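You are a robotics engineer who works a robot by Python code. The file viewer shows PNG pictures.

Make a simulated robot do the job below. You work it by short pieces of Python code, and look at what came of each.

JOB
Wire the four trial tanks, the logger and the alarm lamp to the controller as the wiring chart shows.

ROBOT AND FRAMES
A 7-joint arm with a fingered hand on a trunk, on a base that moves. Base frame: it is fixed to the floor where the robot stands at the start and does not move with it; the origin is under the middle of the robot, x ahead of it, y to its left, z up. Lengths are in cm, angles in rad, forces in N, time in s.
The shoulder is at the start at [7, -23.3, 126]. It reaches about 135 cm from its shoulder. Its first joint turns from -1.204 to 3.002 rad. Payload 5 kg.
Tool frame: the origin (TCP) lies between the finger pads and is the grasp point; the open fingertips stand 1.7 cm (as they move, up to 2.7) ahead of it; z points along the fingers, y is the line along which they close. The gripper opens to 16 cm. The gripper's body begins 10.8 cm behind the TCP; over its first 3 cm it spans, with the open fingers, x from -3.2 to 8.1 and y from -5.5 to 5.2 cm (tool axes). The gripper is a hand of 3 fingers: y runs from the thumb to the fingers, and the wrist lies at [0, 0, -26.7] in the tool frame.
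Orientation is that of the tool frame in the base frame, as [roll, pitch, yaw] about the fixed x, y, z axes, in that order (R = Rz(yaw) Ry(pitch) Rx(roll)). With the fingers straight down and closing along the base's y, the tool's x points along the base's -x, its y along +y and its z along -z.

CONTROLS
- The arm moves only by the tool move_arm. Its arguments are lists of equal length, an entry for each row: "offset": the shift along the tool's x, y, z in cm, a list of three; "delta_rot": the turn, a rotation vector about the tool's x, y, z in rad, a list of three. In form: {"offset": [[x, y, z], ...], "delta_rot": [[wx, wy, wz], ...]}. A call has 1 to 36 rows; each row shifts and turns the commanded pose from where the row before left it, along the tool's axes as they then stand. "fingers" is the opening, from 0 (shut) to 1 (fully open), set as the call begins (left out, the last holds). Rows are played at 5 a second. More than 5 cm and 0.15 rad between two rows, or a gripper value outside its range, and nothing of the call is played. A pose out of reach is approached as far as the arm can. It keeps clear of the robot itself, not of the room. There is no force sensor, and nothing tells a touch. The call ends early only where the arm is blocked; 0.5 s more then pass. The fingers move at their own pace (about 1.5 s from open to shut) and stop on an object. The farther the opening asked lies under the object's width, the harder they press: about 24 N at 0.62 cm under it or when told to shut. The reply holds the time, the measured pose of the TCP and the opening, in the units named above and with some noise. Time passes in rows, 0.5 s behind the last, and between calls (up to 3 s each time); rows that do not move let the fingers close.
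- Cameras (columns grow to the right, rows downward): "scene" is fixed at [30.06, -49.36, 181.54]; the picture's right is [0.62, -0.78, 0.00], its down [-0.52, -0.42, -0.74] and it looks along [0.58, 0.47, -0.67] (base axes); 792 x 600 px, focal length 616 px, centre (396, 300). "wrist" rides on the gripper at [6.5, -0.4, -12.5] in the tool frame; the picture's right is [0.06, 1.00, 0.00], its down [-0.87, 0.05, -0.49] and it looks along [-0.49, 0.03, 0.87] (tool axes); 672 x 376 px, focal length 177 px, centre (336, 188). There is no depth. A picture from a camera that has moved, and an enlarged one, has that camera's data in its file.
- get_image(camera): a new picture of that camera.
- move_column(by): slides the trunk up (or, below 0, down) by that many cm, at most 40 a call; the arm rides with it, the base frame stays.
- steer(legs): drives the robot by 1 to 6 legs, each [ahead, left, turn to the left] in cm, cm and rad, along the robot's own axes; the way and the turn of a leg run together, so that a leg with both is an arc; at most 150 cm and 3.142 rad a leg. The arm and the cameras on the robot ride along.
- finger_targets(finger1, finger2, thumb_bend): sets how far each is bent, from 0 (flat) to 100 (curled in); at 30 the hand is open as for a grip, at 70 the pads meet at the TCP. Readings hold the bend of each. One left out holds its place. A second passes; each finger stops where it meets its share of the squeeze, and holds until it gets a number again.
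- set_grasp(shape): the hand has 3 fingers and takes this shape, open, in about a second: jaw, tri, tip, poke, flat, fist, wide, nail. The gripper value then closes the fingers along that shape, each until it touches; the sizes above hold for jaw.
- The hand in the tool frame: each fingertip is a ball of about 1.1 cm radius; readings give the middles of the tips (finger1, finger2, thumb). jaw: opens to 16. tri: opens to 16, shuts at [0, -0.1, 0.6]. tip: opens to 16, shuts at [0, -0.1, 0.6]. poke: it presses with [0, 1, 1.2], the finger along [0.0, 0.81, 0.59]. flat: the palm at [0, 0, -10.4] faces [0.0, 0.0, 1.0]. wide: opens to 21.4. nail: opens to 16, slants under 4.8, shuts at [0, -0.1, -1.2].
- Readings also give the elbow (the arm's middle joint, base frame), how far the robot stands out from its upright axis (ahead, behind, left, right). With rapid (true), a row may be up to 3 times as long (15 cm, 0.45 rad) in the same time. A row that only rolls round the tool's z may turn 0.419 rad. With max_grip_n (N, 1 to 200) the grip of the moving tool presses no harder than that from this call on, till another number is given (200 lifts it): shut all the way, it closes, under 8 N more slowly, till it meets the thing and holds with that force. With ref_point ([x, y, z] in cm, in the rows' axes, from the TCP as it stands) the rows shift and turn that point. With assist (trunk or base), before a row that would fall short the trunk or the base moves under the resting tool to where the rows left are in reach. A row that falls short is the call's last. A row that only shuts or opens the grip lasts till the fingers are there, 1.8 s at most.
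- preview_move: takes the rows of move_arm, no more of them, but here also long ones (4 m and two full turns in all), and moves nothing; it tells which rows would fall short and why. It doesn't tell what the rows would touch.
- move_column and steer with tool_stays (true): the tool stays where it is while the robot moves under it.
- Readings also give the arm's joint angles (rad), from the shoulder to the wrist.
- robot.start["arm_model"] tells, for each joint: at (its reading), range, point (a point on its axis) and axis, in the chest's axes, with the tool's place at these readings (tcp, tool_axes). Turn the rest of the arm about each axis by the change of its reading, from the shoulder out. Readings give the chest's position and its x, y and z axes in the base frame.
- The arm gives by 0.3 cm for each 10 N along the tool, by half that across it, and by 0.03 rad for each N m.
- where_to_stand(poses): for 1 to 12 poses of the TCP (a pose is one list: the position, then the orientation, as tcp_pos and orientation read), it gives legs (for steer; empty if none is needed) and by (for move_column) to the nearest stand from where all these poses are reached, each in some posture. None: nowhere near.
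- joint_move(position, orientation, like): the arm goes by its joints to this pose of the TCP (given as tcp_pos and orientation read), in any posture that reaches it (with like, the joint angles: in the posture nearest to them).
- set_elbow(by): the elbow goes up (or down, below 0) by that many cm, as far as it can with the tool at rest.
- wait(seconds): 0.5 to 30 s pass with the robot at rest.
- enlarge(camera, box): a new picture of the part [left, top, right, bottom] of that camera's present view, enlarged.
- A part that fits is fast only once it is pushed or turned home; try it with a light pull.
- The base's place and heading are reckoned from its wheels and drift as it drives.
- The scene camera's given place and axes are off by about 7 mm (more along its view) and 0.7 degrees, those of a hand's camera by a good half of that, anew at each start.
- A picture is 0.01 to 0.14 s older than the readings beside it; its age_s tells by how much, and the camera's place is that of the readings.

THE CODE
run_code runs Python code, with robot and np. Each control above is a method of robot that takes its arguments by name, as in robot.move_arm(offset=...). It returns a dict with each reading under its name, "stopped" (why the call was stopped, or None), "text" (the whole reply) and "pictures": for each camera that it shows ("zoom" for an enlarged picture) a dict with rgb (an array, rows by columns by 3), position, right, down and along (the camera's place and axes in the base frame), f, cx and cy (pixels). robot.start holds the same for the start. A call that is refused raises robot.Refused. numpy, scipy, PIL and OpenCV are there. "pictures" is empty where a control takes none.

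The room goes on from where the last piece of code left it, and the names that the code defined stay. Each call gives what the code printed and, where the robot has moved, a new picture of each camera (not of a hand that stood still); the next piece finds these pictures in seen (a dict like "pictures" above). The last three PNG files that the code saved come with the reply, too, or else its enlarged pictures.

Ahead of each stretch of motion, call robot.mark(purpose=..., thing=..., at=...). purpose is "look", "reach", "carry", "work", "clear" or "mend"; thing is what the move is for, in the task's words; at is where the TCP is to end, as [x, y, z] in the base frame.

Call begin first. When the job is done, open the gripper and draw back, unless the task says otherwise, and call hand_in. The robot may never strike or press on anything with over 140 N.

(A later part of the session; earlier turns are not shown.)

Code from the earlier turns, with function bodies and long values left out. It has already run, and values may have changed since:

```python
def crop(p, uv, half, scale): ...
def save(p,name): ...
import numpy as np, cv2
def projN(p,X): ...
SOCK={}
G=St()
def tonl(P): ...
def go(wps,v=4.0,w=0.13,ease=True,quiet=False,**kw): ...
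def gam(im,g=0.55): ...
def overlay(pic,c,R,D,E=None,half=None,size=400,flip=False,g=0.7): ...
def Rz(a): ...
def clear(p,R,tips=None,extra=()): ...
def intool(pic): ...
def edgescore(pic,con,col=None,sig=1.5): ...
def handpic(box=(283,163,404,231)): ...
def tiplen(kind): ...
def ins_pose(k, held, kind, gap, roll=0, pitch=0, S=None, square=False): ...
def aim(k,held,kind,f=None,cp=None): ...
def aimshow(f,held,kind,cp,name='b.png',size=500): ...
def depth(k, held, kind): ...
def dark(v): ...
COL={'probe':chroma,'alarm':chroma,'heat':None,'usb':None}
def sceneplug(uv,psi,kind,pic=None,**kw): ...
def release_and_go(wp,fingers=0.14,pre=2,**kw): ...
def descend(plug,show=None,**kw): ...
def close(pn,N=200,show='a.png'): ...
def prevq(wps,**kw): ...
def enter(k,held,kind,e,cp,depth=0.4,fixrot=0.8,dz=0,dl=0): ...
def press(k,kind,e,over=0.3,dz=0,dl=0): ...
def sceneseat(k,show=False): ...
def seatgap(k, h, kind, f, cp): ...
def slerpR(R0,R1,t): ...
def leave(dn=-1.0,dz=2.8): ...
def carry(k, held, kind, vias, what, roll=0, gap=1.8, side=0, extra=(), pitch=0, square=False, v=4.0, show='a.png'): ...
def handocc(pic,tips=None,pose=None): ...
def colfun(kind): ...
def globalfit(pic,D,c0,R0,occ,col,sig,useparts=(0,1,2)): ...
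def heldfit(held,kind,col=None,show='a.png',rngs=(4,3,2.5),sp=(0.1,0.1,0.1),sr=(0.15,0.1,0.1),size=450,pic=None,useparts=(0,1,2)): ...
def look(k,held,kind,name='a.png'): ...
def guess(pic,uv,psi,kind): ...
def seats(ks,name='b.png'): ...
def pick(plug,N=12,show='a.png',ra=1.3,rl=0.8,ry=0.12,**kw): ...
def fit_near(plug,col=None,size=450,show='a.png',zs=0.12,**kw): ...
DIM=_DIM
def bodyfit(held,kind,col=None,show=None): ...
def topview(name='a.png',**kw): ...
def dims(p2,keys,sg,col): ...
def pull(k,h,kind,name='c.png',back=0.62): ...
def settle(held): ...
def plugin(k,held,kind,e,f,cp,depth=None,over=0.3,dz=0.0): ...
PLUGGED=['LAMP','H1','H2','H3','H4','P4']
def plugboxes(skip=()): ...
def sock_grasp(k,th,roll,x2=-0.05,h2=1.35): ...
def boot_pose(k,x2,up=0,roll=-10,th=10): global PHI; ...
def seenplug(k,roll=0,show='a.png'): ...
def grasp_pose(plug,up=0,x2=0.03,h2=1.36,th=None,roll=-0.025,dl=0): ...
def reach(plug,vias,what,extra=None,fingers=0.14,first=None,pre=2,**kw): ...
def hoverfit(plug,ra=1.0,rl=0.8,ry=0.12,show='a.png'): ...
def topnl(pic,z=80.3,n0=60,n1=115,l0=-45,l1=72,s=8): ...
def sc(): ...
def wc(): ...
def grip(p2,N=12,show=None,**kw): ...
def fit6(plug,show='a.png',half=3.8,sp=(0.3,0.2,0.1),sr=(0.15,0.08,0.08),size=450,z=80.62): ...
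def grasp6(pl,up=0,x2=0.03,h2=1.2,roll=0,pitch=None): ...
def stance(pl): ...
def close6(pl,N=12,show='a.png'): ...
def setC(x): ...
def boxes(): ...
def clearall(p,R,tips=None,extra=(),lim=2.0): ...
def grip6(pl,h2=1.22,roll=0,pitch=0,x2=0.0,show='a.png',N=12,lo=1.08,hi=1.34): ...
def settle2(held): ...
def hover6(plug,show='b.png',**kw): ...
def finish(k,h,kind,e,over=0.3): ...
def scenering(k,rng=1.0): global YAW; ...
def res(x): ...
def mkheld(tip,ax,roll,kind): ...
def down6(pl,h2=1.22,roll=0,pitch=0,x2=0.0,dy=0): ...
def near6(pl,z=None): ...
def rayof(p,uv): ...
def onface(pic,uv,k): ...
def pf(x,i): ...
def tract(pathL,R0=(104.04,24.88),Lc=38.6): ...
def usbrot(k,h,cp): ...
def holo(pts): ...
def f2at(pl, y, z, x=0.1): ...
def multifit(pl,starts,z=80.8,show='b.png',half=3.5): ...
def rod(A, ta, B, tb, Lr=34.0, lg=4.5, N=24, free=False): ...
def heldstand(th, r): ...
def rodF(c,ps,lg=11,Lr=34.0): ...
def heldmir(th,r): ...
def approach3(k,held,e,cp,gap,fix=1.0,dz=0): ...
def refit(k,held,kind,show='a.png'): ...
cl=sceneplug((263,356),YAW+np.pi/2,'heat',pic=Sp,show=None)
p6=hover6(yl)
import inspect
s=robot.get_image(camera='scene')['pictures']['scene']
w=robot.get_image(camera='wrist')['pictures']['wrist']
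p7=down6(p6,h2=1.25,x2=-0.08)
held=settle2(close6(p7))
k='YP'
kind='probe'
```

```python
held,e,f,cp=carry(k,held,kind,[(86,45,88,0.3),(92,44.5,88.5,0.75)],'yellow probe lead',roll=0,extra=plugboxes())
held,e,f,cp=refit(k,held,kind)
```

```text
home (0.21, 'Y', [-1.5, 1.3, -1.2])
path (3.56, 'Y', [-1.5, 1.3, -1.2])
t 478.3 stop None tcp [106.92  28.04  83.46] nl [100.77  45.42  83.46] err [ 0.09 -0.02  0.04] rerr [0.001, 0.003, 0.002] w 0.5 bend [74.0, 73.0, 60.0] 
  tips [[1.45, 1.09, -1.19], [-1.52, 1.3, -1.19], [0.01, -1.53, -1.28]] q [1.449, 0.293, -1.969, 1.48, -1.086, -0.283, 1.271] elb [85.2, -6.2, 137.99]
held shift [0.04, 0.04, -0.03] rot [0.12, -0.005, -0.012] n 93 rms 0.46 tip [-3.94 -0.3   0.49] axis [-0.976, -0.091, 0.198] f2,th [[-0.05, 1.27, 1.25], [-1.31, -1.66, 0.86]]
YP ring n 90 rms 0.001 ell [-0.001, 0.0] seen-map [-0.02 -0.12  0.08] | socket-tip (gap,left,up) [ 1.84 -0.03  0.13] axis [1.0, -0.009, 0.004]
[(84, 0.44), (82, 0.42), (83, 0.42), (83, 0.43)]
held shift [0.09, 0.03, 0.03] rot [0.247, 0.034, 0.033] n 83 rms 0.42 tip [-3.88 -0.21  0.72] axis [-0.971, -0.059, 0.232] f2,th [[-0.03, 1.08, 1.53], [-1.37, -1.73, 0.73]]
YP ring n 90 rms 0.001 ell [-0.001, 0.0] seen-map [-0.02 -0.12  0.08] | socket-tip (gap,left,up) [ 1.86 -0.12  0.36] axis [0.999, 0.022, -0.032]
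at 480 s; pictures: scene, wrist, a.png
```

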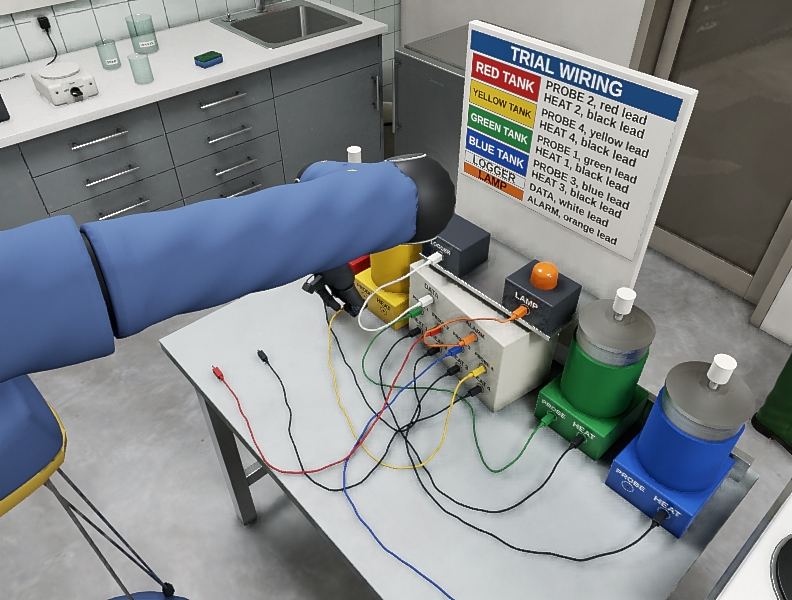

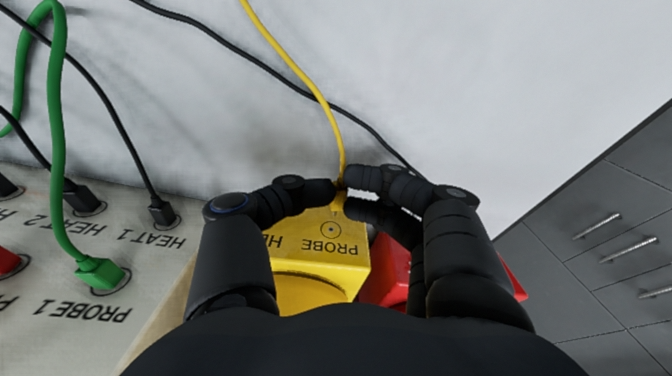

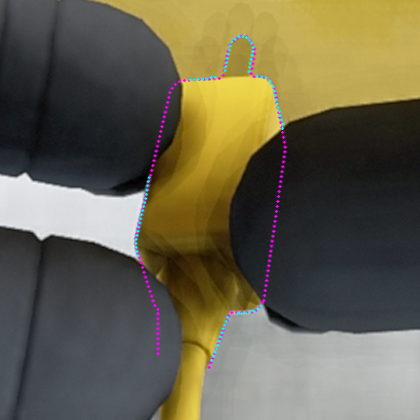

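```python
z=robot.enlarge(camera='wrist',box=[300,165,380,245])['pictures']['zoom']
save(gam(z['rgb'],0.7),'a.png')
s=sc();uv=projN(s,SOCK[k][None])[0];print(uv)
z2=robot.enlarge(camera='scene',box=[int(uv[0]-45),int(uv[1]-25),int(uv[0]+25),int(uv[1]+35)])['pictures']['zoom']
save(gam(z2['rgb'],0.7),'b.png')
```

```text
[364.74 296.3 ]
at 480 s; pictures: a.png, b.png
```

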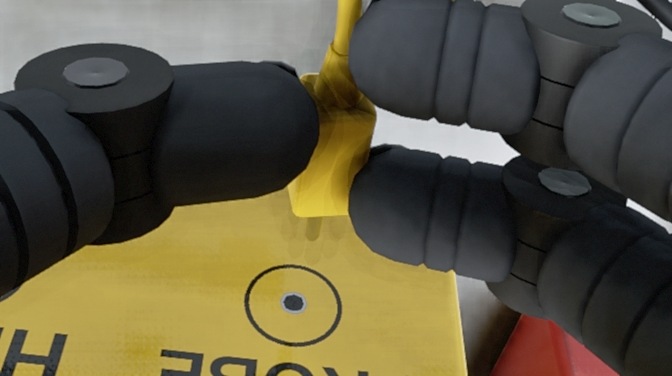

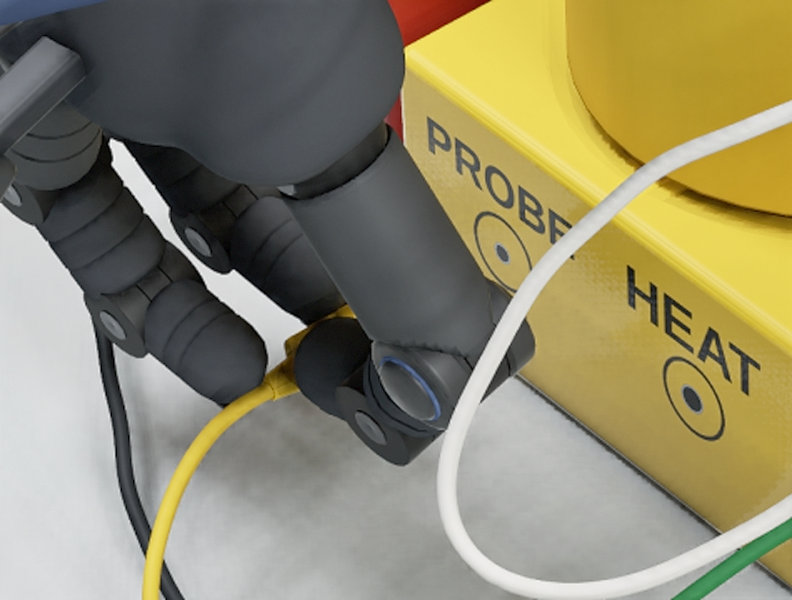

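```python
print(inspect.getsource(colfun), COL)
print(G.r['grip_width'],G.r['fingertips'])
for i in range(2):
    held,e,f,cp=refit(k,held,kind)
pic=intool(handpic());
im=overlay(pic,held[0],held[1],DIM[kind],size=700,flip=True,half=150)
save(gam(im,0.7),'b.png')
```

```text
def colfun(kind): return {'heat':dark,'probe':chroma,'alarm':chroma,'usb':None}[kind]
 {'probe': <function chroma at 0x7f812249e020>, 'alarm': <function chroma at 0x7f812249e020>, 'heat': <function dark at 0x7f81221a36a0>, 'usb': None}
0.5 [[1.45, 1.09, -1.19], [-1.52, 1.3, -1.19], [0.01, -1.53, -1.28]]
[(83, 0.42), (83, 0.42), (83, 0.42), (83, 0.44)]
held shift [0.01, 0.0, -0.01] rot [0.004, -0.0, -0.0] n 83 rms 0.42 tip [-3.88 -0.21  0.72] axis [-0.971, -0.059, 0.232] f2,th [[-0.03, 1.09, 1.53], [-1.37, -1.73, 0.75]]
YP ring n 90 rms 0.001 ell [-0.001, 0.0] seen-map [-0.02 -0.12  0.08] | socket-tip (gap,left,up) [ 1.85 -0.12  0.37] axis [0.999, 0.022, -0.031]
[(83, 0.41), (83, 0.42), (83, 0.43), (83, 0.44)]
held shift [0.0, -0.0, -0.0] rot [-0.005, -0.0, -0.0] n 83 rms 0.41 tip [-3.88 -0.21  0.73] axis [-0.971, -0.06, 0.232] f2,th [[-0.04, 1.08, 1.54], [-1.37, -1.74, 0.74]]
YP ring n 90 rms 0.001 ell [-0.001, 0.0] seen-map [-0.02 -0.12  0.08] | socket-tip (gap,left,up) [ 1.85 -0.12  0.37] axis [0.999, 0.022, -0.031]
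at 480 s; pictures: a.png, b.png
```

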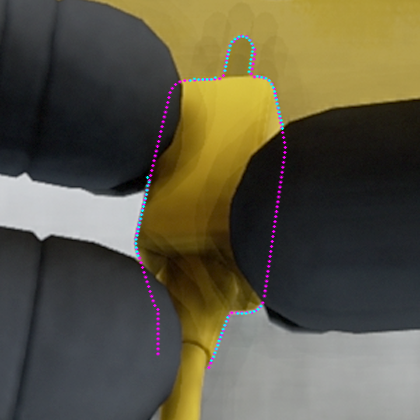

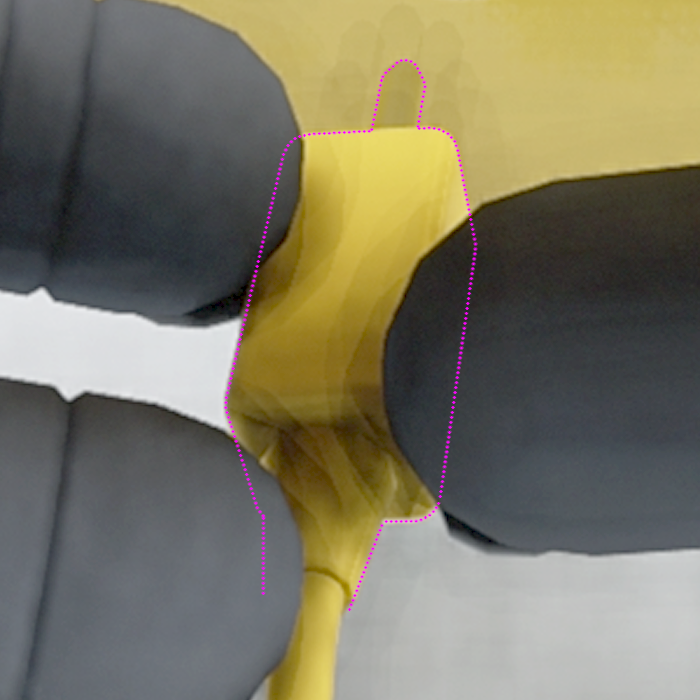

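```python
h,g=plugin(k,held,kind,e,f,cp,over=0.35)
```

```text
t 481.8 stop None tcp [109.13  27.69  83.82] nl [103.01  45.44  83.82] err [-0.06  0.08  0.13] rerr [0.007, 0.005, 0.004] w 0.45 bend [74.0, 73.0, 60.0] 
  tips [[1.45, 1.09, -1.19], [-1.5, 1.33, -1.15], [0.01, -1.53, -1.28]] q [1.449, 0.29, -1.963, 1.442, -1.075, -0.284, 1.251] elb [85.6, -6.1, 137.74]
held shift [-0.03, -0.0, -0.01] rot [-0.004, 0.005, -0.002] n 54 rms 0.43 tip [-3.85 -0.22  0.74] axis [-0.97, -0.063, 0.236] f2,th [[-0.03, 1.11, 1.51], [-1.35, -1.74, 0.73]]
YP ring n 56 rms 0.002 ell [] seen-map [-0.2  -0.11  0.15] | socket-tip (gap,left,up) [-0.38 -0.01  0.08] axis [1.0, 0.001, -0.016]
t 483.7 stop None tcp [110.15  27.34  83.92] nl [104.07  45.27  83.92] err [-0.39 -0.04  0.18] rerr [0.007, 0.007, 0.003] w 0.19 bend [74.0, 73.0, 60.0] 
  tips [[1.45, 1.09, -1.19], [-1.5, 1.33, -1.15], [0.01, -1.53, -1.28]] q [1.447, 0.284, -1.96, 1.408, -1.072, -0.271, 1.227] elb [85.45, -5.47, 137.97]
held shift [-0.08, 0.01, -0.01] rot [-0.006, 0.008, 0.006] n 50 rms 0.43 tip [-3.77 -0.2   0.76] axis [-0.968, -0.059, 0.245] f2,th [[0.04, 1.1, 1.53], [-1.28, -1.75, 0.72]]
YP ring n 29 rms 0.003 ell [] seen-map [ 0.12  0.04 -0.02] | socket-tip (gap,left,up) [-1.36  0.   -0.02] axis [1.0, 0.007, -0.024]
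  GAP -0.03
t 485.0 stop None tcp [110.36  27.43  83.93] nl [104.27  45.39  83.93] err [ 0.44 -0.05  0.19] rerr [0.007, 0.002, 0.002] w 0.19 bend [74.0, 73.0, 60.0] 
  tips [[1.48, 1.06, -1.07], [-1.54, 1.37, -0.96], [-0.03, -1.53, -1.18]] q [1.447, 0.288, -1.958, 1.419, -1.073, -0.278, 1.234] elb [85.25, -6.24, 137.9]
held shift [-0.13, -0.01, -0.01] rot [-0.007, 0.008, 0.007] n 54 rms 0.46 tip [-3.78 -0.2   0.8 ] axis [-0.966, -0.054, 0.254] f2,th [[0.1, 1.17, 1.39], [-1.26, -1.71, 0.63]]
YP ring n 29 rms 0.003 ell [] seen-map [ 0.02 -0.02  0.01] | socket-tip (gap,left,up) [-1.33 -0.    0.01] axis [0.999, 0.008, -0.033]
  GAP 0.01
at 485 s; pictures: scene, wrist, b.png, c.png
```

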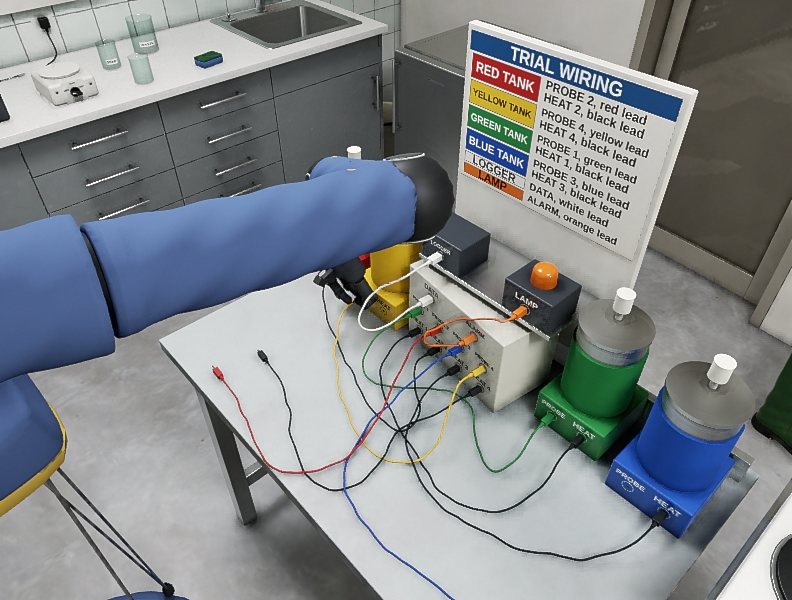

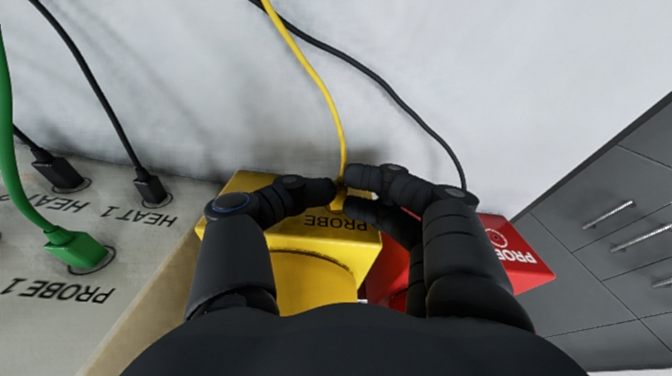

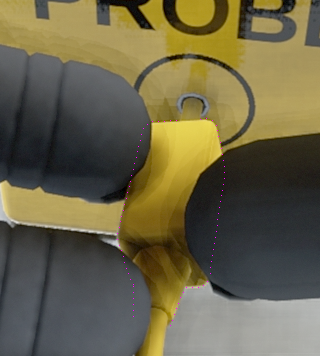

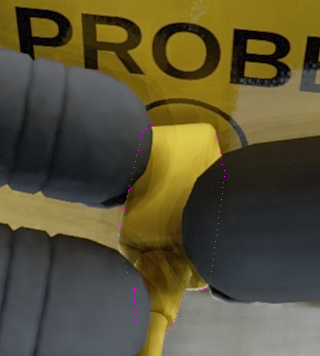

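```python
PLUGGED.append(k);G.last=k
s=sc();uv=projN(s,cl['c'][None])[0];print(uv,tonl(cl['c']),cl['psi'])
cl2=sceneplug(uv,cl['psi'],'heat',pic=None) if False else cl
save(topnl(s,n0=60,n1=115,l0=-20,l1=72,s=9),'a.png')
reach(cl,[(97,45.5,89.5,0.1),(86,46.5,90,0.65)],'black lead of HEAT 4',fingers=0.12)
p6=hover6(cl);print(tonl(p6['c']),p6['psi'])
```

```text
[263.74 356.78] [78.89 47.75 80.61] 1.3928329637857397
path (0.58, 'Y', [-1.5, 2.2, -1.2]) grasp (19.13, 'RHc', [0.0, -6.4, -5.0])
t 490.3 stop None tcp [85.39 32.91 83.49] nl [78.73 46.65 83.49] err [ 0.04 -0.06  0.29] rerr [0.004, 0.004, 0.002] w 1.84 bend [71.0, 71.0, 56.0] 
  tips [[1.52, 2.05, -1.22], [-1.43, 1.96, -1.23], [-0.03, -2.16, -1.32]] q [1.524, 0.347, -2.14, 1.901, -0.843, -0.239, -0.073] elb [84.91, -9.69, 141.72]
plug [85.636, 34.298, 1.304, 80.476] nl [78.74 48.06 80.48] n 134 rms 0.31 sdz 0.04
held shift [0.03, 0.0, -0.04] rot [-0.017, 0.004, 0.001] n 135 rms 0.24 tip [-3.14 -0.68  3.7 ] axis [-0.958, -0.226, 0.179] f2,th [[-0.76, 2.02, 4.52], [-1.18, -2.31, 4.38]]
world nl [78.74 48.09 80.44] roll -0.017 pitch(nose down) 0.004 psi 1.305
[78.74 48.09 80.44] 1.3050258306857252
at 490 s; pictures: scene, wrist, a.png, b.png
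```

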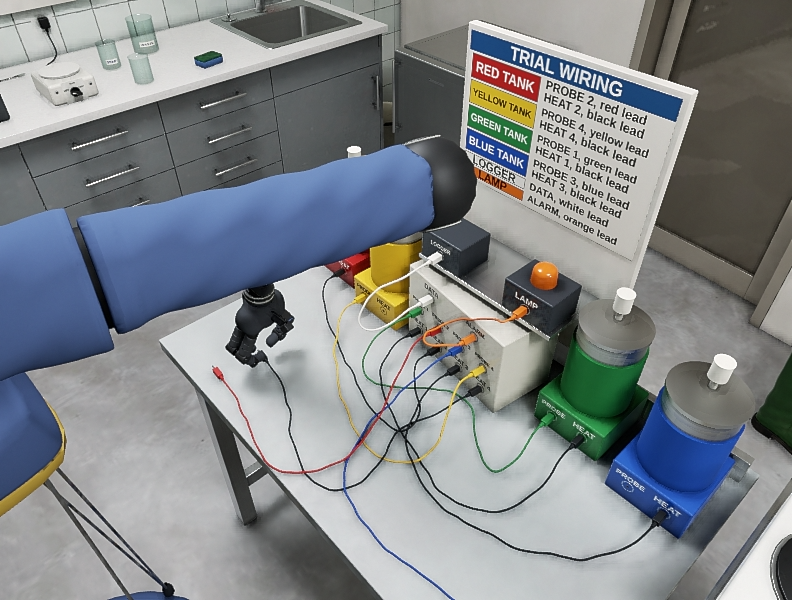

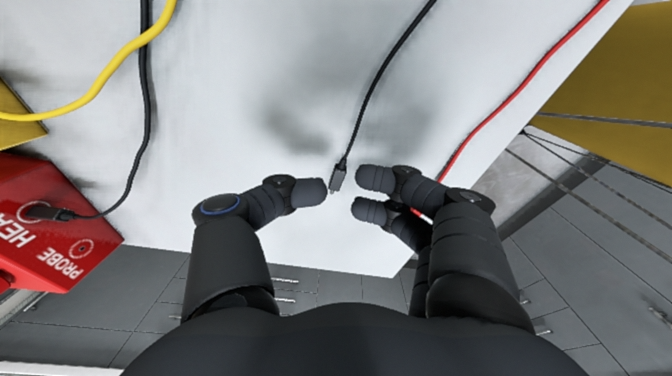

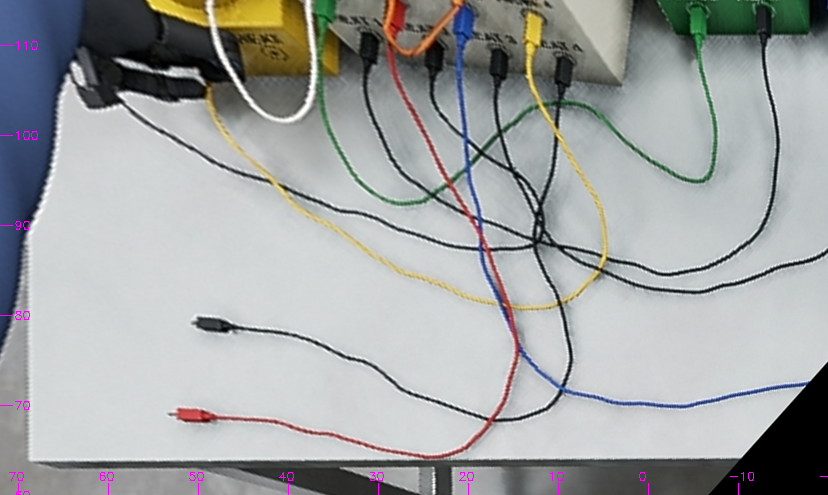

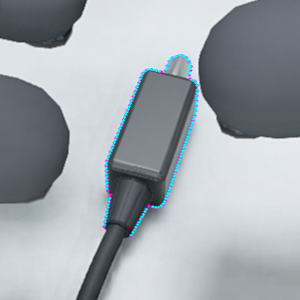

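```python
p7=down6(p6,h2=1.25,x2=-0.06)
print(G.S)
```

```text
z 80.44 rms 0.27 n 142 stance [[-3.28, 1.89, 0.73], [-0.39, 2.21, 1.24], [-1.19, -2.06, 1.11]]
z 80.45 rms 0.23 n 139 stance [[-3.27, 1.89, 0.71], [-0.38, 2.22, 1.23], [-1.19, -2.06, 1.1]]
z 80.46 rms 0.25 n 138 stance [[-3.26, 1.9, 0.68], [-0.37, 2.22, 1.21], [-1.17, -2.06, 1.08]]
held shift [0.0, -0.0, -0.0] rot [0.0, -0.0, -0.0] n 141 rms 0.22 tip [-3.59 -0.61  0.41] axis [-0.975, -0.141, 0.171] f2,th [[-0.39, 2.22, 1.23], [-1.19, -2.06, 1.1]]
world nl [78.69 48.09 80.45] roll -0.016 pitch(nose down) -0.001 psi 1.301
stance [[-3.27, 1.89, 0.71], [-0.39, 2.22, 1.23], [-1.19, -2.06, 1.1]]
[[-3.27  1.89  0.71]
 [-0.39  2.22  1.23]
 [-1.19 -2.06  1.1 ]]
at 492 s; pictures: scene, wrist, b.png
```

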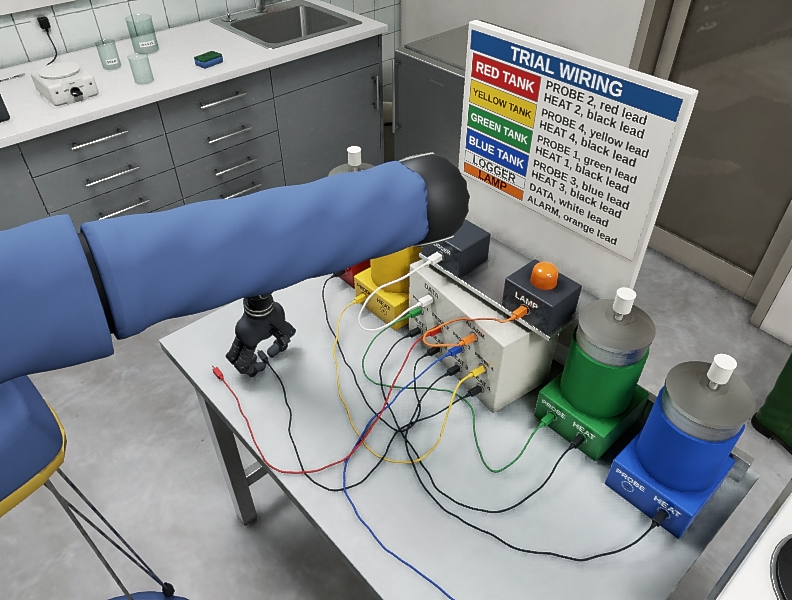

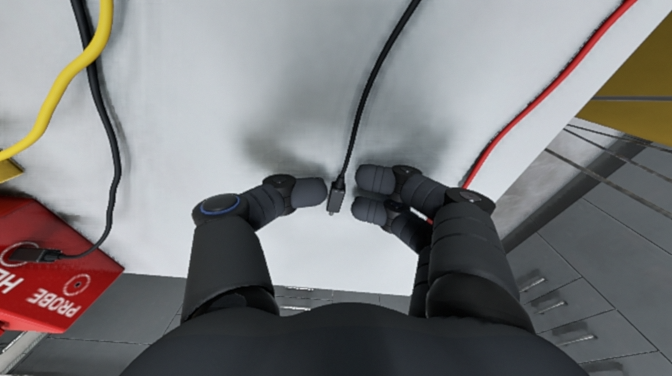

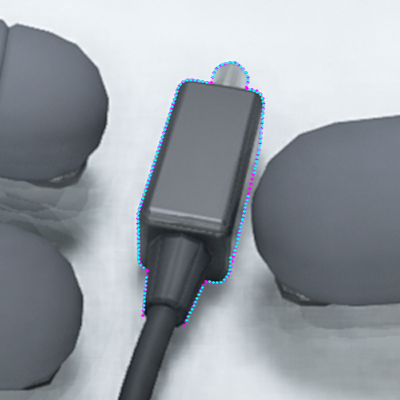

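```python
print(DIM['heat'])
d=Rz(p7['psi'])@np.array([0.36,-0.04,0])
go([(G.p+d,G.R)],v=0.4,quiet=True)
p7=near6(p7);print(G.S)
assert -0.25<G.S[1,0]<0.25 and 1.06<G.S[1,2]<1.38
held=settle2(close6(p7))
k='YH';kind='heat'
for roll in (3,0,-3,-5,-8):
    print(roll, clear(*ins_pose(k,held,kind,-DIM[kind]['pl'],roll=np.radians(roll)),extra=plugboxes()))
```

```text
{'L': 2.8, 'W': 1.28, 'H': 1.28, 'rc': 0.19, 'pl': 0.96, 'pr': 0.27, 'ch': 0.214, 'tr': 0.116, 's0': 0.445, 's1': 0.254, 'sl': 1.2}
z 80.51 rms 0.23 n 146 stance [[-2.88, 1.82, 0.85], [0.0, 2.14, 1.37], [-0.8, -2.13, 1.22]]
z 80.52 rms 0.24 n 145 stance [[-2.88, 1.83, 0.83], [0.01, 2.15, 1.35], [-0.79, -2.13, 1.21]]
z 80.54 rms 0.22 n 144 stance [[-2.86, 1.83, 0.81], [0.02, 2.15, 1.33], [-0.78, -2.12, 1.2]]
held shift [0.01, -0.0, -0.01] rot [-0.002, -0.002, -0.001] n 145 rms 0.22 tip [-3.18 -0.49  0.45] axis [-0.975, -0.14, 0.172] f2,th [[0.02, 2.15, 1.34], [-0.78, -2.13, 1.2]]
world nl [78.86 48.12 80.53] roll -0.020 pitch(nose down) -0.003 psi 1.302
stance [[-2.87, 1.83, 0.82], [0.02, 2.15, 1.34], [-0.78, -2.13, 1.2]]
[[-2.87  1.83  0.82]
 [ 0.02  2.15  1.34]
 [-0.78 -2.13  1.2 ]]
t 493.3 bend [73.0, 73.0, 59.0] tips [[1.52, 1.2, -1.12], [-1.5, 1.21, -1.08], [0.0, -1.56, -1.22]] w 0.49
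held shift [0.12, 0.09, -0.03] rot [0.008, -0.003, 0.005] n 87 rms 0.36 tip [-3.31 -0.41  0.49] axis [-0.976, -0.135, 0.169] f2,th [[0.11, 1.34, 1.23], [-1.01, -1.61, 1.14]]
3 (0.11, 'Y', [-1.5, 1.2, -1.1])
0 (0.11, 'Y', [-1.5, 1.2, -1.1])
-3 (0.11, 'Y', [-1.5, 1.2, -1.1])
-5 (0.11, 'Y', [-1.5, 1.2, -1.1])
-8 (0.11, 'Y', [-1.5, 1.2, -1.1])
at 493 s; pictures: scene, wrist, b.png, a.png
```

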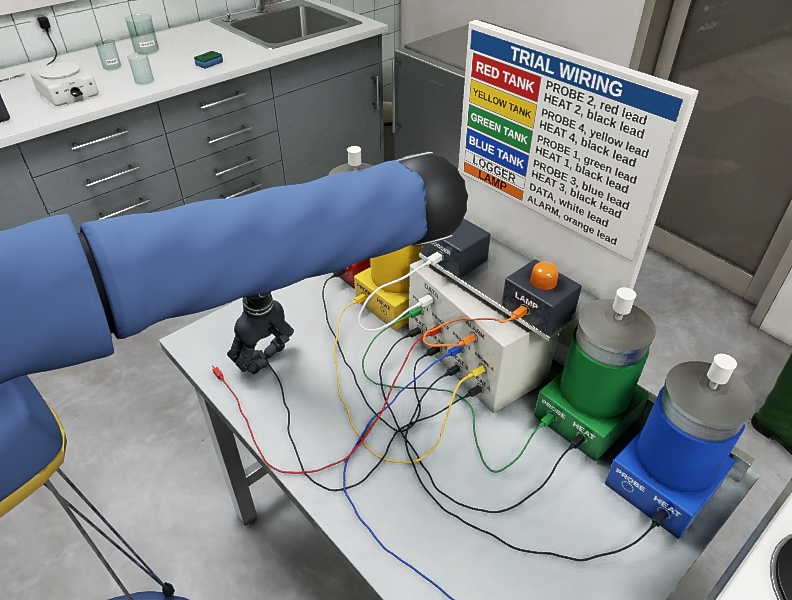

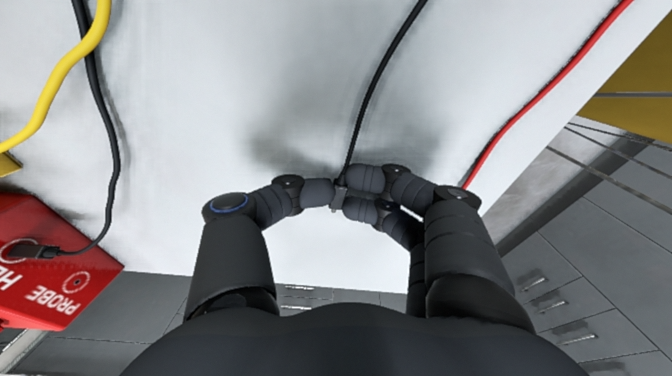

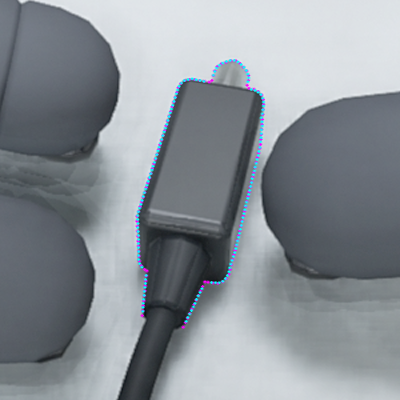

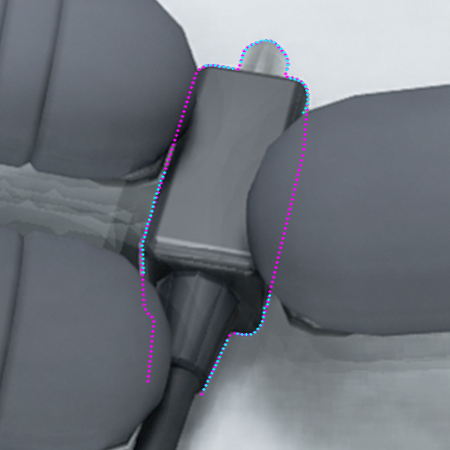

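```python
for roll in (3,0,-3,-5,-8,-11):
    print(roll, clearall(*ins_pose(k,held,kind,-DIM[kind]['pl'],roll=np.radians(roll)),extra=plugboxes(),lim=3))
print([(b[0],np.round(b[1],1).tolist(),np.round(b[2],1).tolist()) for b in plugboxes()+boxes()])
s=sc();q=crop(s,np.array([385,320]),75,5.5);save(q['rgb'],'a.png')
z=robot.enlarge(camera='scene',box=[320,240,460,400])['pictures']['zoom'];save(z['rgb'],'a.png')
```

```text
3 {'Y': (0.11, [-1.5, 1.2, -1.1]), 'Ycyl': (2.72, [-1.5, 4.6, -2.8]), 'P1': (2.12, [0.0, -6.0, -5.0]), 'P1c': (2.14, [0.0, -6.0, -5.0]), 'YP': (1.49, [-1.5, 3.9, -1.8]), 'YPc': (2.01, [1.5, 4.6, -2.8])}
0 {'Y': (0.11, [-1.5, 1.2, -1.1]), 'Ycyl': (2.78, [-1.5, 4.6, -2.8]), 'P1': (2.32, [0.0, -6.0, -5.0]), 'P1c': (2.34, [0.0, -6.0, -5.0]), 'YP': (1.3, [-1.5, 3.9, -1.8]), 'YPc': (1.77, [1.5, 4.6, -2.8])}
-3 {'Y': (0.11, [-1.5, 1.2, -1.1]), 'Ycyl': (2.74, [-1.2, -2.5, -12.6]), 'P1': (2.56, [0.0, -6.0, -5.0]), 'P1c': (2.58, [0.0, -6.0, -5.0]), 'YP': (1.06, [-1.5, 4.6, -2.8]), 'YPc': (1.53, [1.5, 4.6, -2.8])}
-5 {'Y': (0.11, [-1.5, 1.2, -1.1]), 'Ycyl': (2.74, [-1.2, -2.5, -12.6]), 'P1': (2.73, [0.0, -6.0, -5.0]), 'P1c': (2.77, [0.0, -6.0, -5.0]), 'YP': (0.87, [-1.5, 4.6, -2.8]), 'YPc': (1.38, [1.5, 4.6, -2.8])}
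-8 {'Y': (0.11, [-1.5, 1.2, -1.1]), 'Ycyl': (2.74, [-1.2, -2.5, -12.6]), 'YP': (0.59, [-1.5, 4.6, -2.8]), 'YPc': (1.17, [1.5, 4.6, -2.8])}
-11 {'Y': (0.11, [-1.5, 1.2, -1.1]), 'Ycyl': (2.74, [-1.2, -2.5, -12.6]), 'YP': (0.32, [-1.5, 4.6, -2.8]), 'YPc': (0.88, [1.5, 5.3, -3.7])}
[('LAMP', [108.2, 2.8, 104.5], [111.1, 4.4, 106.1]), ('LAMPc', [105.6, 3.2, 104.8], [108.3, 4.0, 105.7]), ('H1', [105.6, 27.4, 83.2], [108.5, 29.0, 84.8]), ('H1c', [103.0, 27.8, 83.5], [105.7, 28.6, 84.4]), ('H2', [104.8, 20.4, 83.2], [107.7, 22.0, 84.8]), ('H2c', [102.2, 20.8, 83.5], [104.9, 21.6, 84.4]), ('H3', [103.9, 13.5, 83.2], [106.8, 15.1, 84.8]), ('H3c', [101.3, 13.9, 83.5], [104.0, 14.7, 84.4]), ('H4', [103.0, 6.5, 83.2], [105.9, 8.1, 84.8]), ('H4c', [100.4, 6.9, 83.5], [103.1, 7.7, 84.4]), ('P4', [103.0, 6.5, 89.2], [105.9, 8.1, 90.8]), ('P4c', [100.4, 6.9, 89.5], [103.1, 7.7, 90.4]), ('P3', [103.9, 13.5, 89.2], [106.8, 15.1, 90.8]), ('P3c', [101.3, 13.9, 89.5], [104.0, 14.7, 90.4]), ('P1', [105.6, 27.4, 89.2], [108.5, 29.0, 90.8]), ('P1c', [103.0, 27.8, 89.5], [105.7, 28.6, 90.4]), ('ALARM', [103.4, 10.0, 95.2], [106.3, 11.6, 96.8]), ('ALARMc', [100.8, 10.4, 95.5], [103.5, 11.2, 96.4]), ('GP', [108.2, -7.7, 83.2], [111.1, -6.1, 84.8]), ('GPc', [105.6, -7.3, 83.5], [108.3, -6.5, 84.4]), ('GH', [108.2, -14.7, 83.2], [111.1, -13.1, 84.8]), ('GHc', [105.6, -14.3, 83.5], [108.3, -13.5, 84.4]), ('BH', [105.6, -33.4, 83.2], [108.5, -31.8, 84.8]), ('BHc', [103.0, -33.0, 83.5], [105.7, -32.2, 84.4]), ('P2', [104.8, 20.4, 89.2], [107.7, 22.0, 90.8]), ('P2c', [102.2, 20.8, 89.5], [104.9, 21.6, 90.4]), ('DATA', [105.2, 23.9, 95.2], [108.1, 25.5, 96.8]), ('DATAc', [102.6, 24.3, 95.5], [105.3, 25.1, 96.4]), ('LOG', [108.1, 24.8, 104.5], [111.0, 26.4, 106.1]), ('LOGc', [105.5, 25.2, 104.8], [108.2, 26.0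, 105.7]), ('RH', [106.1, 55.9, 83.2], [109.0, 57.5, 84.8]), ('RHc', [103.5, 56.3, 83.5], [106.2, 57.1, 84.4]), ('YP', [103.7, 44.6, 83.2], [106.6, 46.2, 84.8]), ('YPc', [101.1, 45.0, 83.5], [103.8, 45.8, 84.4]), ('R', [108.9, 52.7, 70.0], [126.0, 67.7, 88.4]), ('Rcyl', [110.8, 55.2, 88.0], [124.0, 65.2, 107.0]), ('Y', [106.5, 34.4, 70.0], [123.6, 49.4, 88.4]), ('Ycyl', [108.4, 36.9, 88.0], [121.6, 46.9, 107.0]), ('G', [111.0, -17.9, 70.0], [128.1, -2.9, 88.4]), ('Gcyl', [112.9, -15.4, 88.0], [126.1, -5.4, 107.0]), ('B', [108.4, -36.6, 70.0], [125.5, -21.6, 88.4]), ('Bcyl', [110.3, -34.1, 88.0], [123.5, -24.1, 107.0]), ('shelf', [110.6, -2.6, 100.0], [130.0, 32.5, 102.5]), ('log', [111, 20, 102], [121, 31, 110]), ('lamp', [111.1, -2.3, 102.0], [121, 9, 114]), ('chart', [126, -6, 80], [132, 38, 150]), ('counter', [20, -100, 0], [140.0, -46.5, 92.0]), ('C', [105.4, 2.9, 70.0], [130.0, 4.9, 100.0]), ('C', [105.7, 4.9, 70.0], [130.0, 6.8, 100.0]), ('C', [105.9, 6.8, 70.0], [130.0, 8.8, 100.0]), ('C', [106.2, 8.8, 70.0], [130.0, 10.8, 100.0]), ('C', [106.4, 10.8, 70.0], [130.0, 12.8, 100.0]), ('C', [106.7, 12.8, 70.0], [130.0, 14.8, 100.0]), ('C', [106.9, 14.8, 70.0], [130.0, 16.8, 100.0]), ('C', [107.2, 16.8, 70.0], [130.0, 18.8, 100.0]), ('C', [107.4, 18.8, 70.0], [130.0, 20.7, 100.0]), ('C', [107.7, 20.7, 70.0], [130.0, 22.7, 100.0]), ('C', [107.9, 22.7, 70.0], [130.0, 24.7, 100.0]), ('C', [108.1, 24.7, 70.0], [130.0, 26.7, 100.0]), ('C', [108.4, 26.7, 70.0], [130.0, 28.7, 100.0]), ('C', [108.6, 28.7, 70.0], [130.0, 30.7, 100.0]), ('C', [108.9, 30.7, 70.0], [130.0, 32.7, 100.0])]
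at 497 s; pictures: a.png
```

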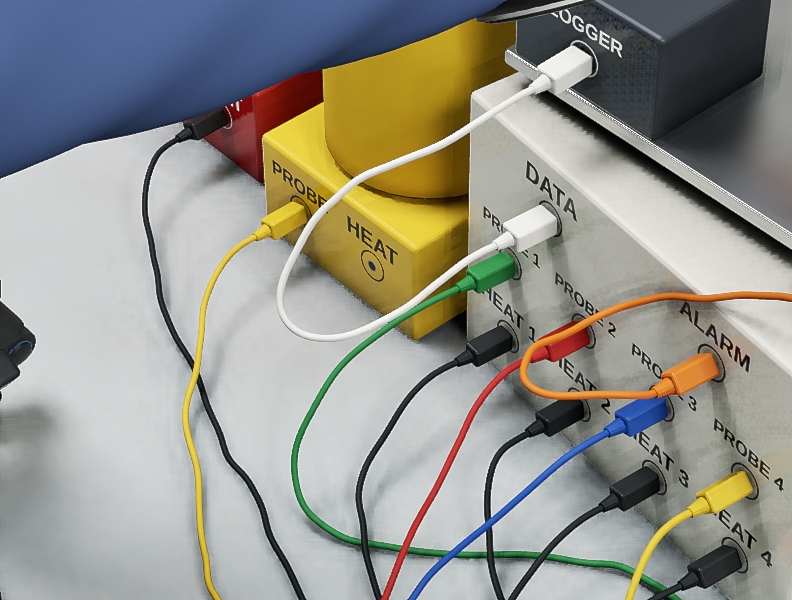

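```python
held,e,f,cp=carry(k,held,kind,[(82,46.5,88,0.3),(91,41.5,88.5,0.8)],'black lead of HEAT 4',roll=-4,extra=plugboxes())
held,e,f,cp=refit(k,held,kind)
```

```text
home (0.11, 'Y', [-1.5, 1.2, -1.1])
path (1.34, 'YPc', [-1.5, 4.6, -2.8])
t 503.3 stop None tcp [106.18  21.01  83.9 ] nl [101.21  38.37  83.9 ] err [-0.03 -0.04  0.18] rerr [-0.0, 0.005, 0.008] w 0.21 bend [74.0, 73.0, 60.0] 
  tips [[1.51, 1.12, -1.1], [-1.51, 1.16, -0.99], [-0.07, -1.39, -1.46]] q [1.48, 0.36, -2.009, 1.522, -1.121, -0.265, 1.206] elb [84.31, -9.97, 139.43]
held shift [-0.11, 0.03, -0.1] rot [-0.18, 0.152, 0.064] n 44 rms 0.30 tip [-3.07 -0.23  1.04] axis [-0.935, -0.077, 0.345] f2,th [[0.1, 0.86, 1.62], [-1.22, -1.71, 0.93]]
YH ring n 90 rms 0.001 ell [-0.005, 0.0] seen-map [ 0.05 -0.11 -0.15] | socket-tip (gap,left,up) [ 2.2  -0.06  0.53] axis [0.985, 0.029, -0.169]
[(43, 0.31), (65, 0.31), (66, 0.33), (66, 0.31)]
held shift [-0.17, 0.05, -0.3] rot [-0.254, 0.022, -0.035] n 66 rms 0.31 tip [-3.27 -0.35  0.71] axis [-0.976, -0.119, 0.184] f2,th [[0.15, 0.74, 1.68], [-1.04, -1.88, 0.96]]
YH ring n 90 rms 0.001 ell [-0.005, 0.001] seen-map [ 0.06 -0.11 -0.15] | socket-tip (gap,left,up) [2.05 0.01 0.15] axis [1.0, 0.003, -0.0]
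at 503 s; pictures: scene, wrist, a.png
```

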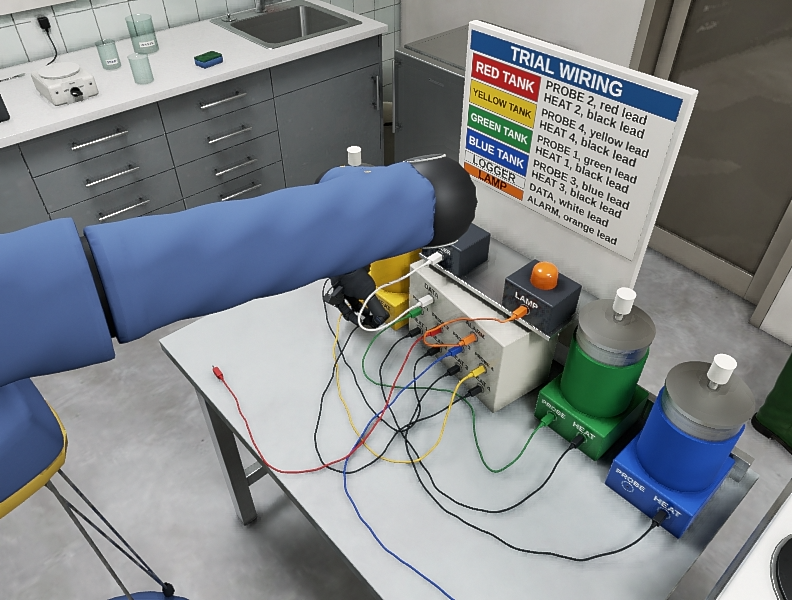

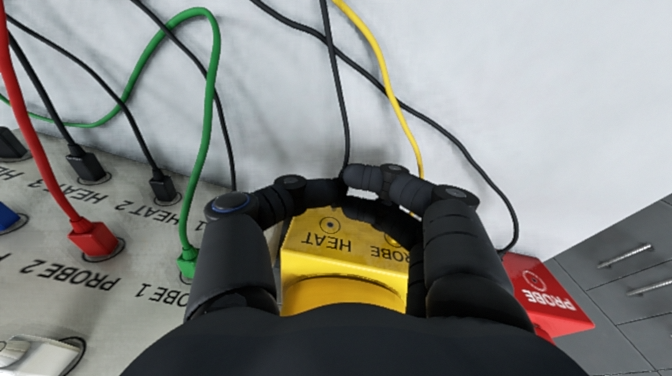

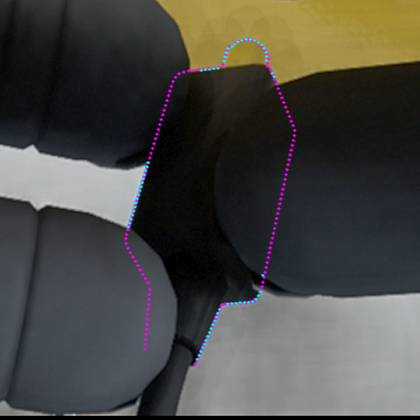

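```python
pics=[handpic() for i in range(4)]
pm=dict(pics[0]);pm['rgb']=np.mean([p['rgb'].astype(float) for p in pics],0).round().astype(np.uint8)
pm={a:b for a,b in pm.items() if not a.startswith('g')}
res=[]
for tz,az,ro,ty in ((0.7,0.18,-0.45,-0.35),(0.55,0.17,-0.3,-0.35),(0.6,0.19,-0.6,-0.35),(0.8,0.22,-0.5,-0.3),(0.5,0.15,-0.45,-0.4),(0.65,0.2,-0.2,-0.3)):
    hq=heldfit(mkheld([-3.27,ty,tz],[-0.975,-0.11,az],ro,kind),kind,sp=(0.15,0.15,0.15),sr=(0.15,0.06,0.06),show=None,pic=pm);res.append(hq)
    print('   roll',np.arctan2(hq[1][1,2],-hq[1][2,2]).round(2))
q=intool(pm)
im=gam(pm['rgb'],0.45)[::-1,::-1]
c=projN(q,held[0][None])[0];print(c,pm['rgb'].shape)
H,W=im.shape[:2];cx,cy=int(W-c[0]),int(H-c[1])
im=im[max(0,cy-150):cy+150,cx-150:cx+150]
save(cv2.resize(im,None,fx=2.6,fy=2.6,interpolation=cv2.INTER_CUBIC),'a.png')
s=sc();z2=robot.enlarge(camera='scene',box=[335,290,405,343])['pictures']['zoom']
save(gam(z2['rgb'],0.6),'b.png')
```

```text
held shift [-0.02, -0.01, 0.03] rot [0.057, 0.011, -0.012] n 66 rms 0.31 tip [-3.25 -0.38  0.68] axis [-0.975, -0.125, 0.185] f2,th [[0.16, 0.71, 1.69], [-1.01, -1.9, 0.88]]
   roll 0.38
held shift [0.04, 0.06, -0.13] rot [-0.07, 0.013, -0.006] n 66 rms 0.31 tip [-3.28 -0.35  0.72] axis [-0.976, -0.12, 0.181] f2,th [[0.14, 0.71, 1.71], [-1.04, -1.9, 0.96]]
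   roll 0.36
held shift [-0.01, 0.06, -0.07] rot [0.204, 0.003, -0.016] n 65 rms 0.32 tip [-3.25 -0.38  0.68] axis [-0.975, -0.125, 0.185] f2,th [[0.17, 0.7, 1.69], [-1.0, -1.9, 0.87]]
   roll 0.38
held shift [-0.03, 0.05, -0.09] rot [0.175, 0.092, 0.07] n 44 rms 0.25 tip [-3.15 -0.22  1.15] axis [-0.942, -0.079, 0.326] f2,th [[0.01, 0.73, 1.77], [-1.3, -1.82, 0.98]]
   roll 0.31
held shift [0.0, 0.09, -0.06] rot [0.056, 0.038, 0.0] n 66 rms 0.31 tip [-3.24 -0.38  0.68] axis [-0.975, -0.125, 0.186] f2,th [[0.17, 0.71, 1.69], [-1.0, -1.89, 0.88]]
   roll 0.38
held shift [0.02, -0.01, -0.1] rot [-0.17, -0.014, -0.015] n 63 rms 0.29 tip [-3.27 -0.36  0.71] axis [-0.976, -0.121, 0.182] f2,th [[0.15, 0.72, 1.7], [-1.03, -1.89, 0.95]]
   roll 0.35
[306.42 166.4 ] (376, 672, 3)
at 503 s; pictures: a.png, b.png
```

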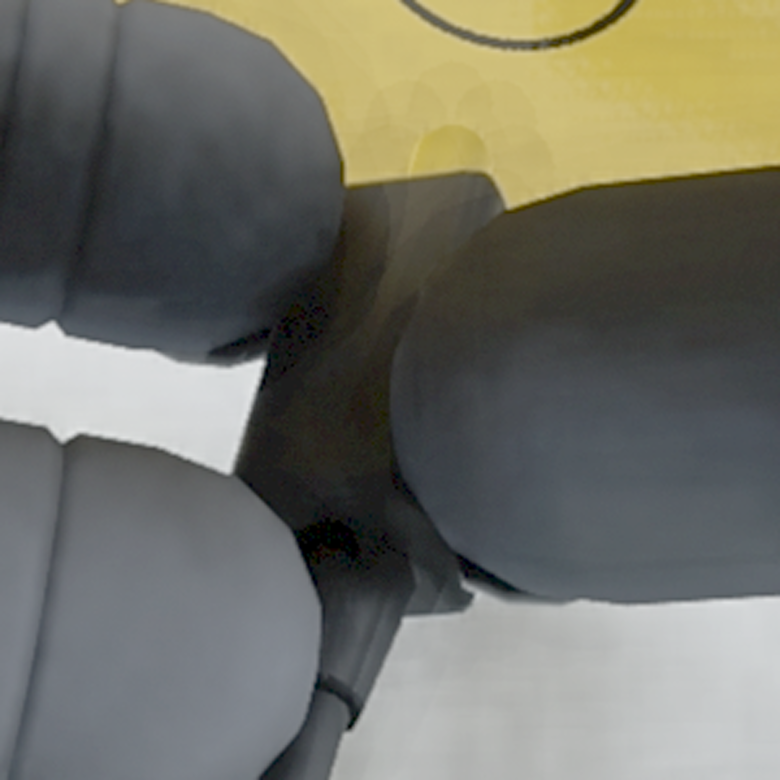

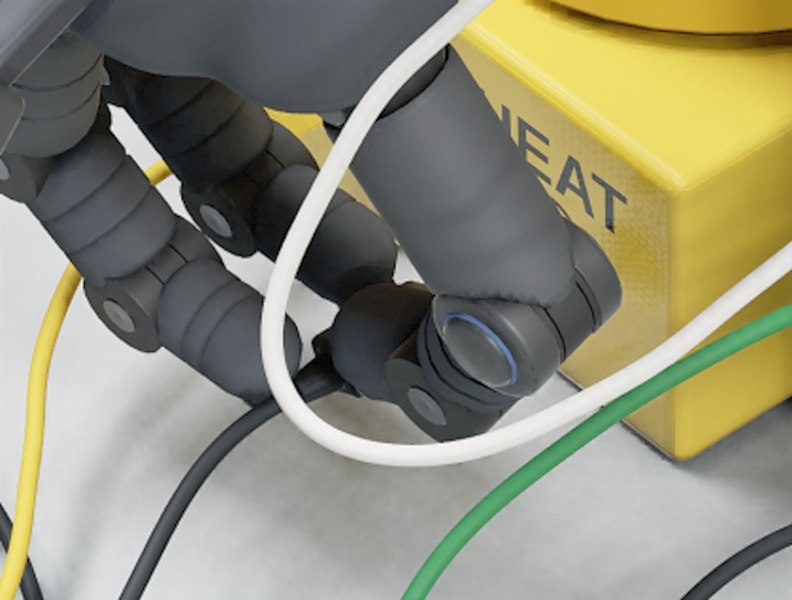

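```python
held=res[5];e,f,cp=aim(k,held,kind)
h,g=plugin(k,held,kind,e,f,cp,over=0.35)
```

```text
YH ring n 90 rms 0.001 ell [-0.005, 0.001] seen-map [ 0.06 -0.11 -0.15] | socket-tip (gap,left,up) [2.05 0.02 0.15] axis [1.0, 0.002, 0.002]
t 505.0 stop None tcp [108.59  20.63  84.04] nl [103.65  38.39  84.04] err [ 0.03 -0.04  0.16] rerr [0.004, 0.005, 0.003] w 0.21 bend [74.0, 73.0, 85.0] 
  tips [[1.51, 1.12, -1.1], [-1.51, 1.16, -0.99], [-0.07, -1.39, -1.46]] q [1.48, 0.349, -2.0, 1.463, -1.119, -0.239, 1.169] elb [84.52, -8.95, 139.29]
held shift [-0.06, -0.04, -0.0] rot [0.081, -0.0, -0.003] n 43 rms 0.22 tip [-3.21 -0.39  0.68] axis [-0.976, -0.123, 0.181] f2,th [[0.21, 0.9, 1.63], [-0.97, -1.77, 1.1]]
YH ring n 37 rms 0.002 ell [] seen-map [ 0.12 -0.05 -0.09] | socket-tip (gap,left,up) [-0.15 -0.01 -0.09] axis [1.0, -0.008, 0.003]
t 506.7 stop None tcp [109.35  20.45  84.11] nl [104.43  38.34  84.11] err [-0.35 -0.02  0.29] rerr [0.003, 0.005, 0.003] w 0.08 bend [74.0, 73.0, 85.0] 
  tips [[1.51, 1.12, -1.1], [-1.51, 1.16, -0.99], [-0.02, -1.21, -1.26]] q [1.48, 0.34, -2.009, 1.435, -1.108, -0.225, 1.154] elb [84.66, -8.92, 139.44]
held shift [-0.02, 0.03, -0.01] rot [0.015, 0.004, 0.01] n 49 rms 0.41 tip [-3.19 -0.35  0.71] axis [-0.976, -0.114, 0.187] f2,th [[0.23, 0.9, 1.63], [-1.01, -1.55, 0.98]]
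YH ring n 22 rms 0.003 ell [] seen-map [ 0.31  0.   -0.2 ] | socket-tip (gap,left,up) [-0.82 -0.02 -0.15] axis [1.0, 0.0, -0.003]
  GAP -0.00
t 508.4 stop None tcp [109.34  20.48  84.1 ] nl [104.41  38.37  84.1 ] err [ 0.25 -0.1   0.28] rerr [-0.0, 0.003, -0.001] w 0.16 bend [74.0, 73.0, 60.0] 
  tips [[1.51, 1.12, -1.1], [-1.51, 1.16, -0.99], [0.05, -1.38, -1.32]] q [1.482, 0.342, -2.007, 1.443, -1.11, -0.23, 1.159] elb [84.64, -9.08, 139.39]
held shift [-0.18, -0.04, -0.02] rot [0.01, 0.007, 0.016] n 51 rms 0.39 tip [-3.15 -0.36  0.74] axis [-0.975, -0.101, 0.198] f2,th [[0.26, 0.95, 1.64], [-1.07, -1.66, 1.01]]
YH ring n 23 rms 0.003 ell [] seen-map [ 0.36  0.01 -0.25] | socket-tip (gap,left,up) [-0.73 -0.02 -0.16] axis [1.0, 0.011, -0.013]
  GAP 0.07
at 508 s; pictures: scene, wrist, b.png, c.png
```

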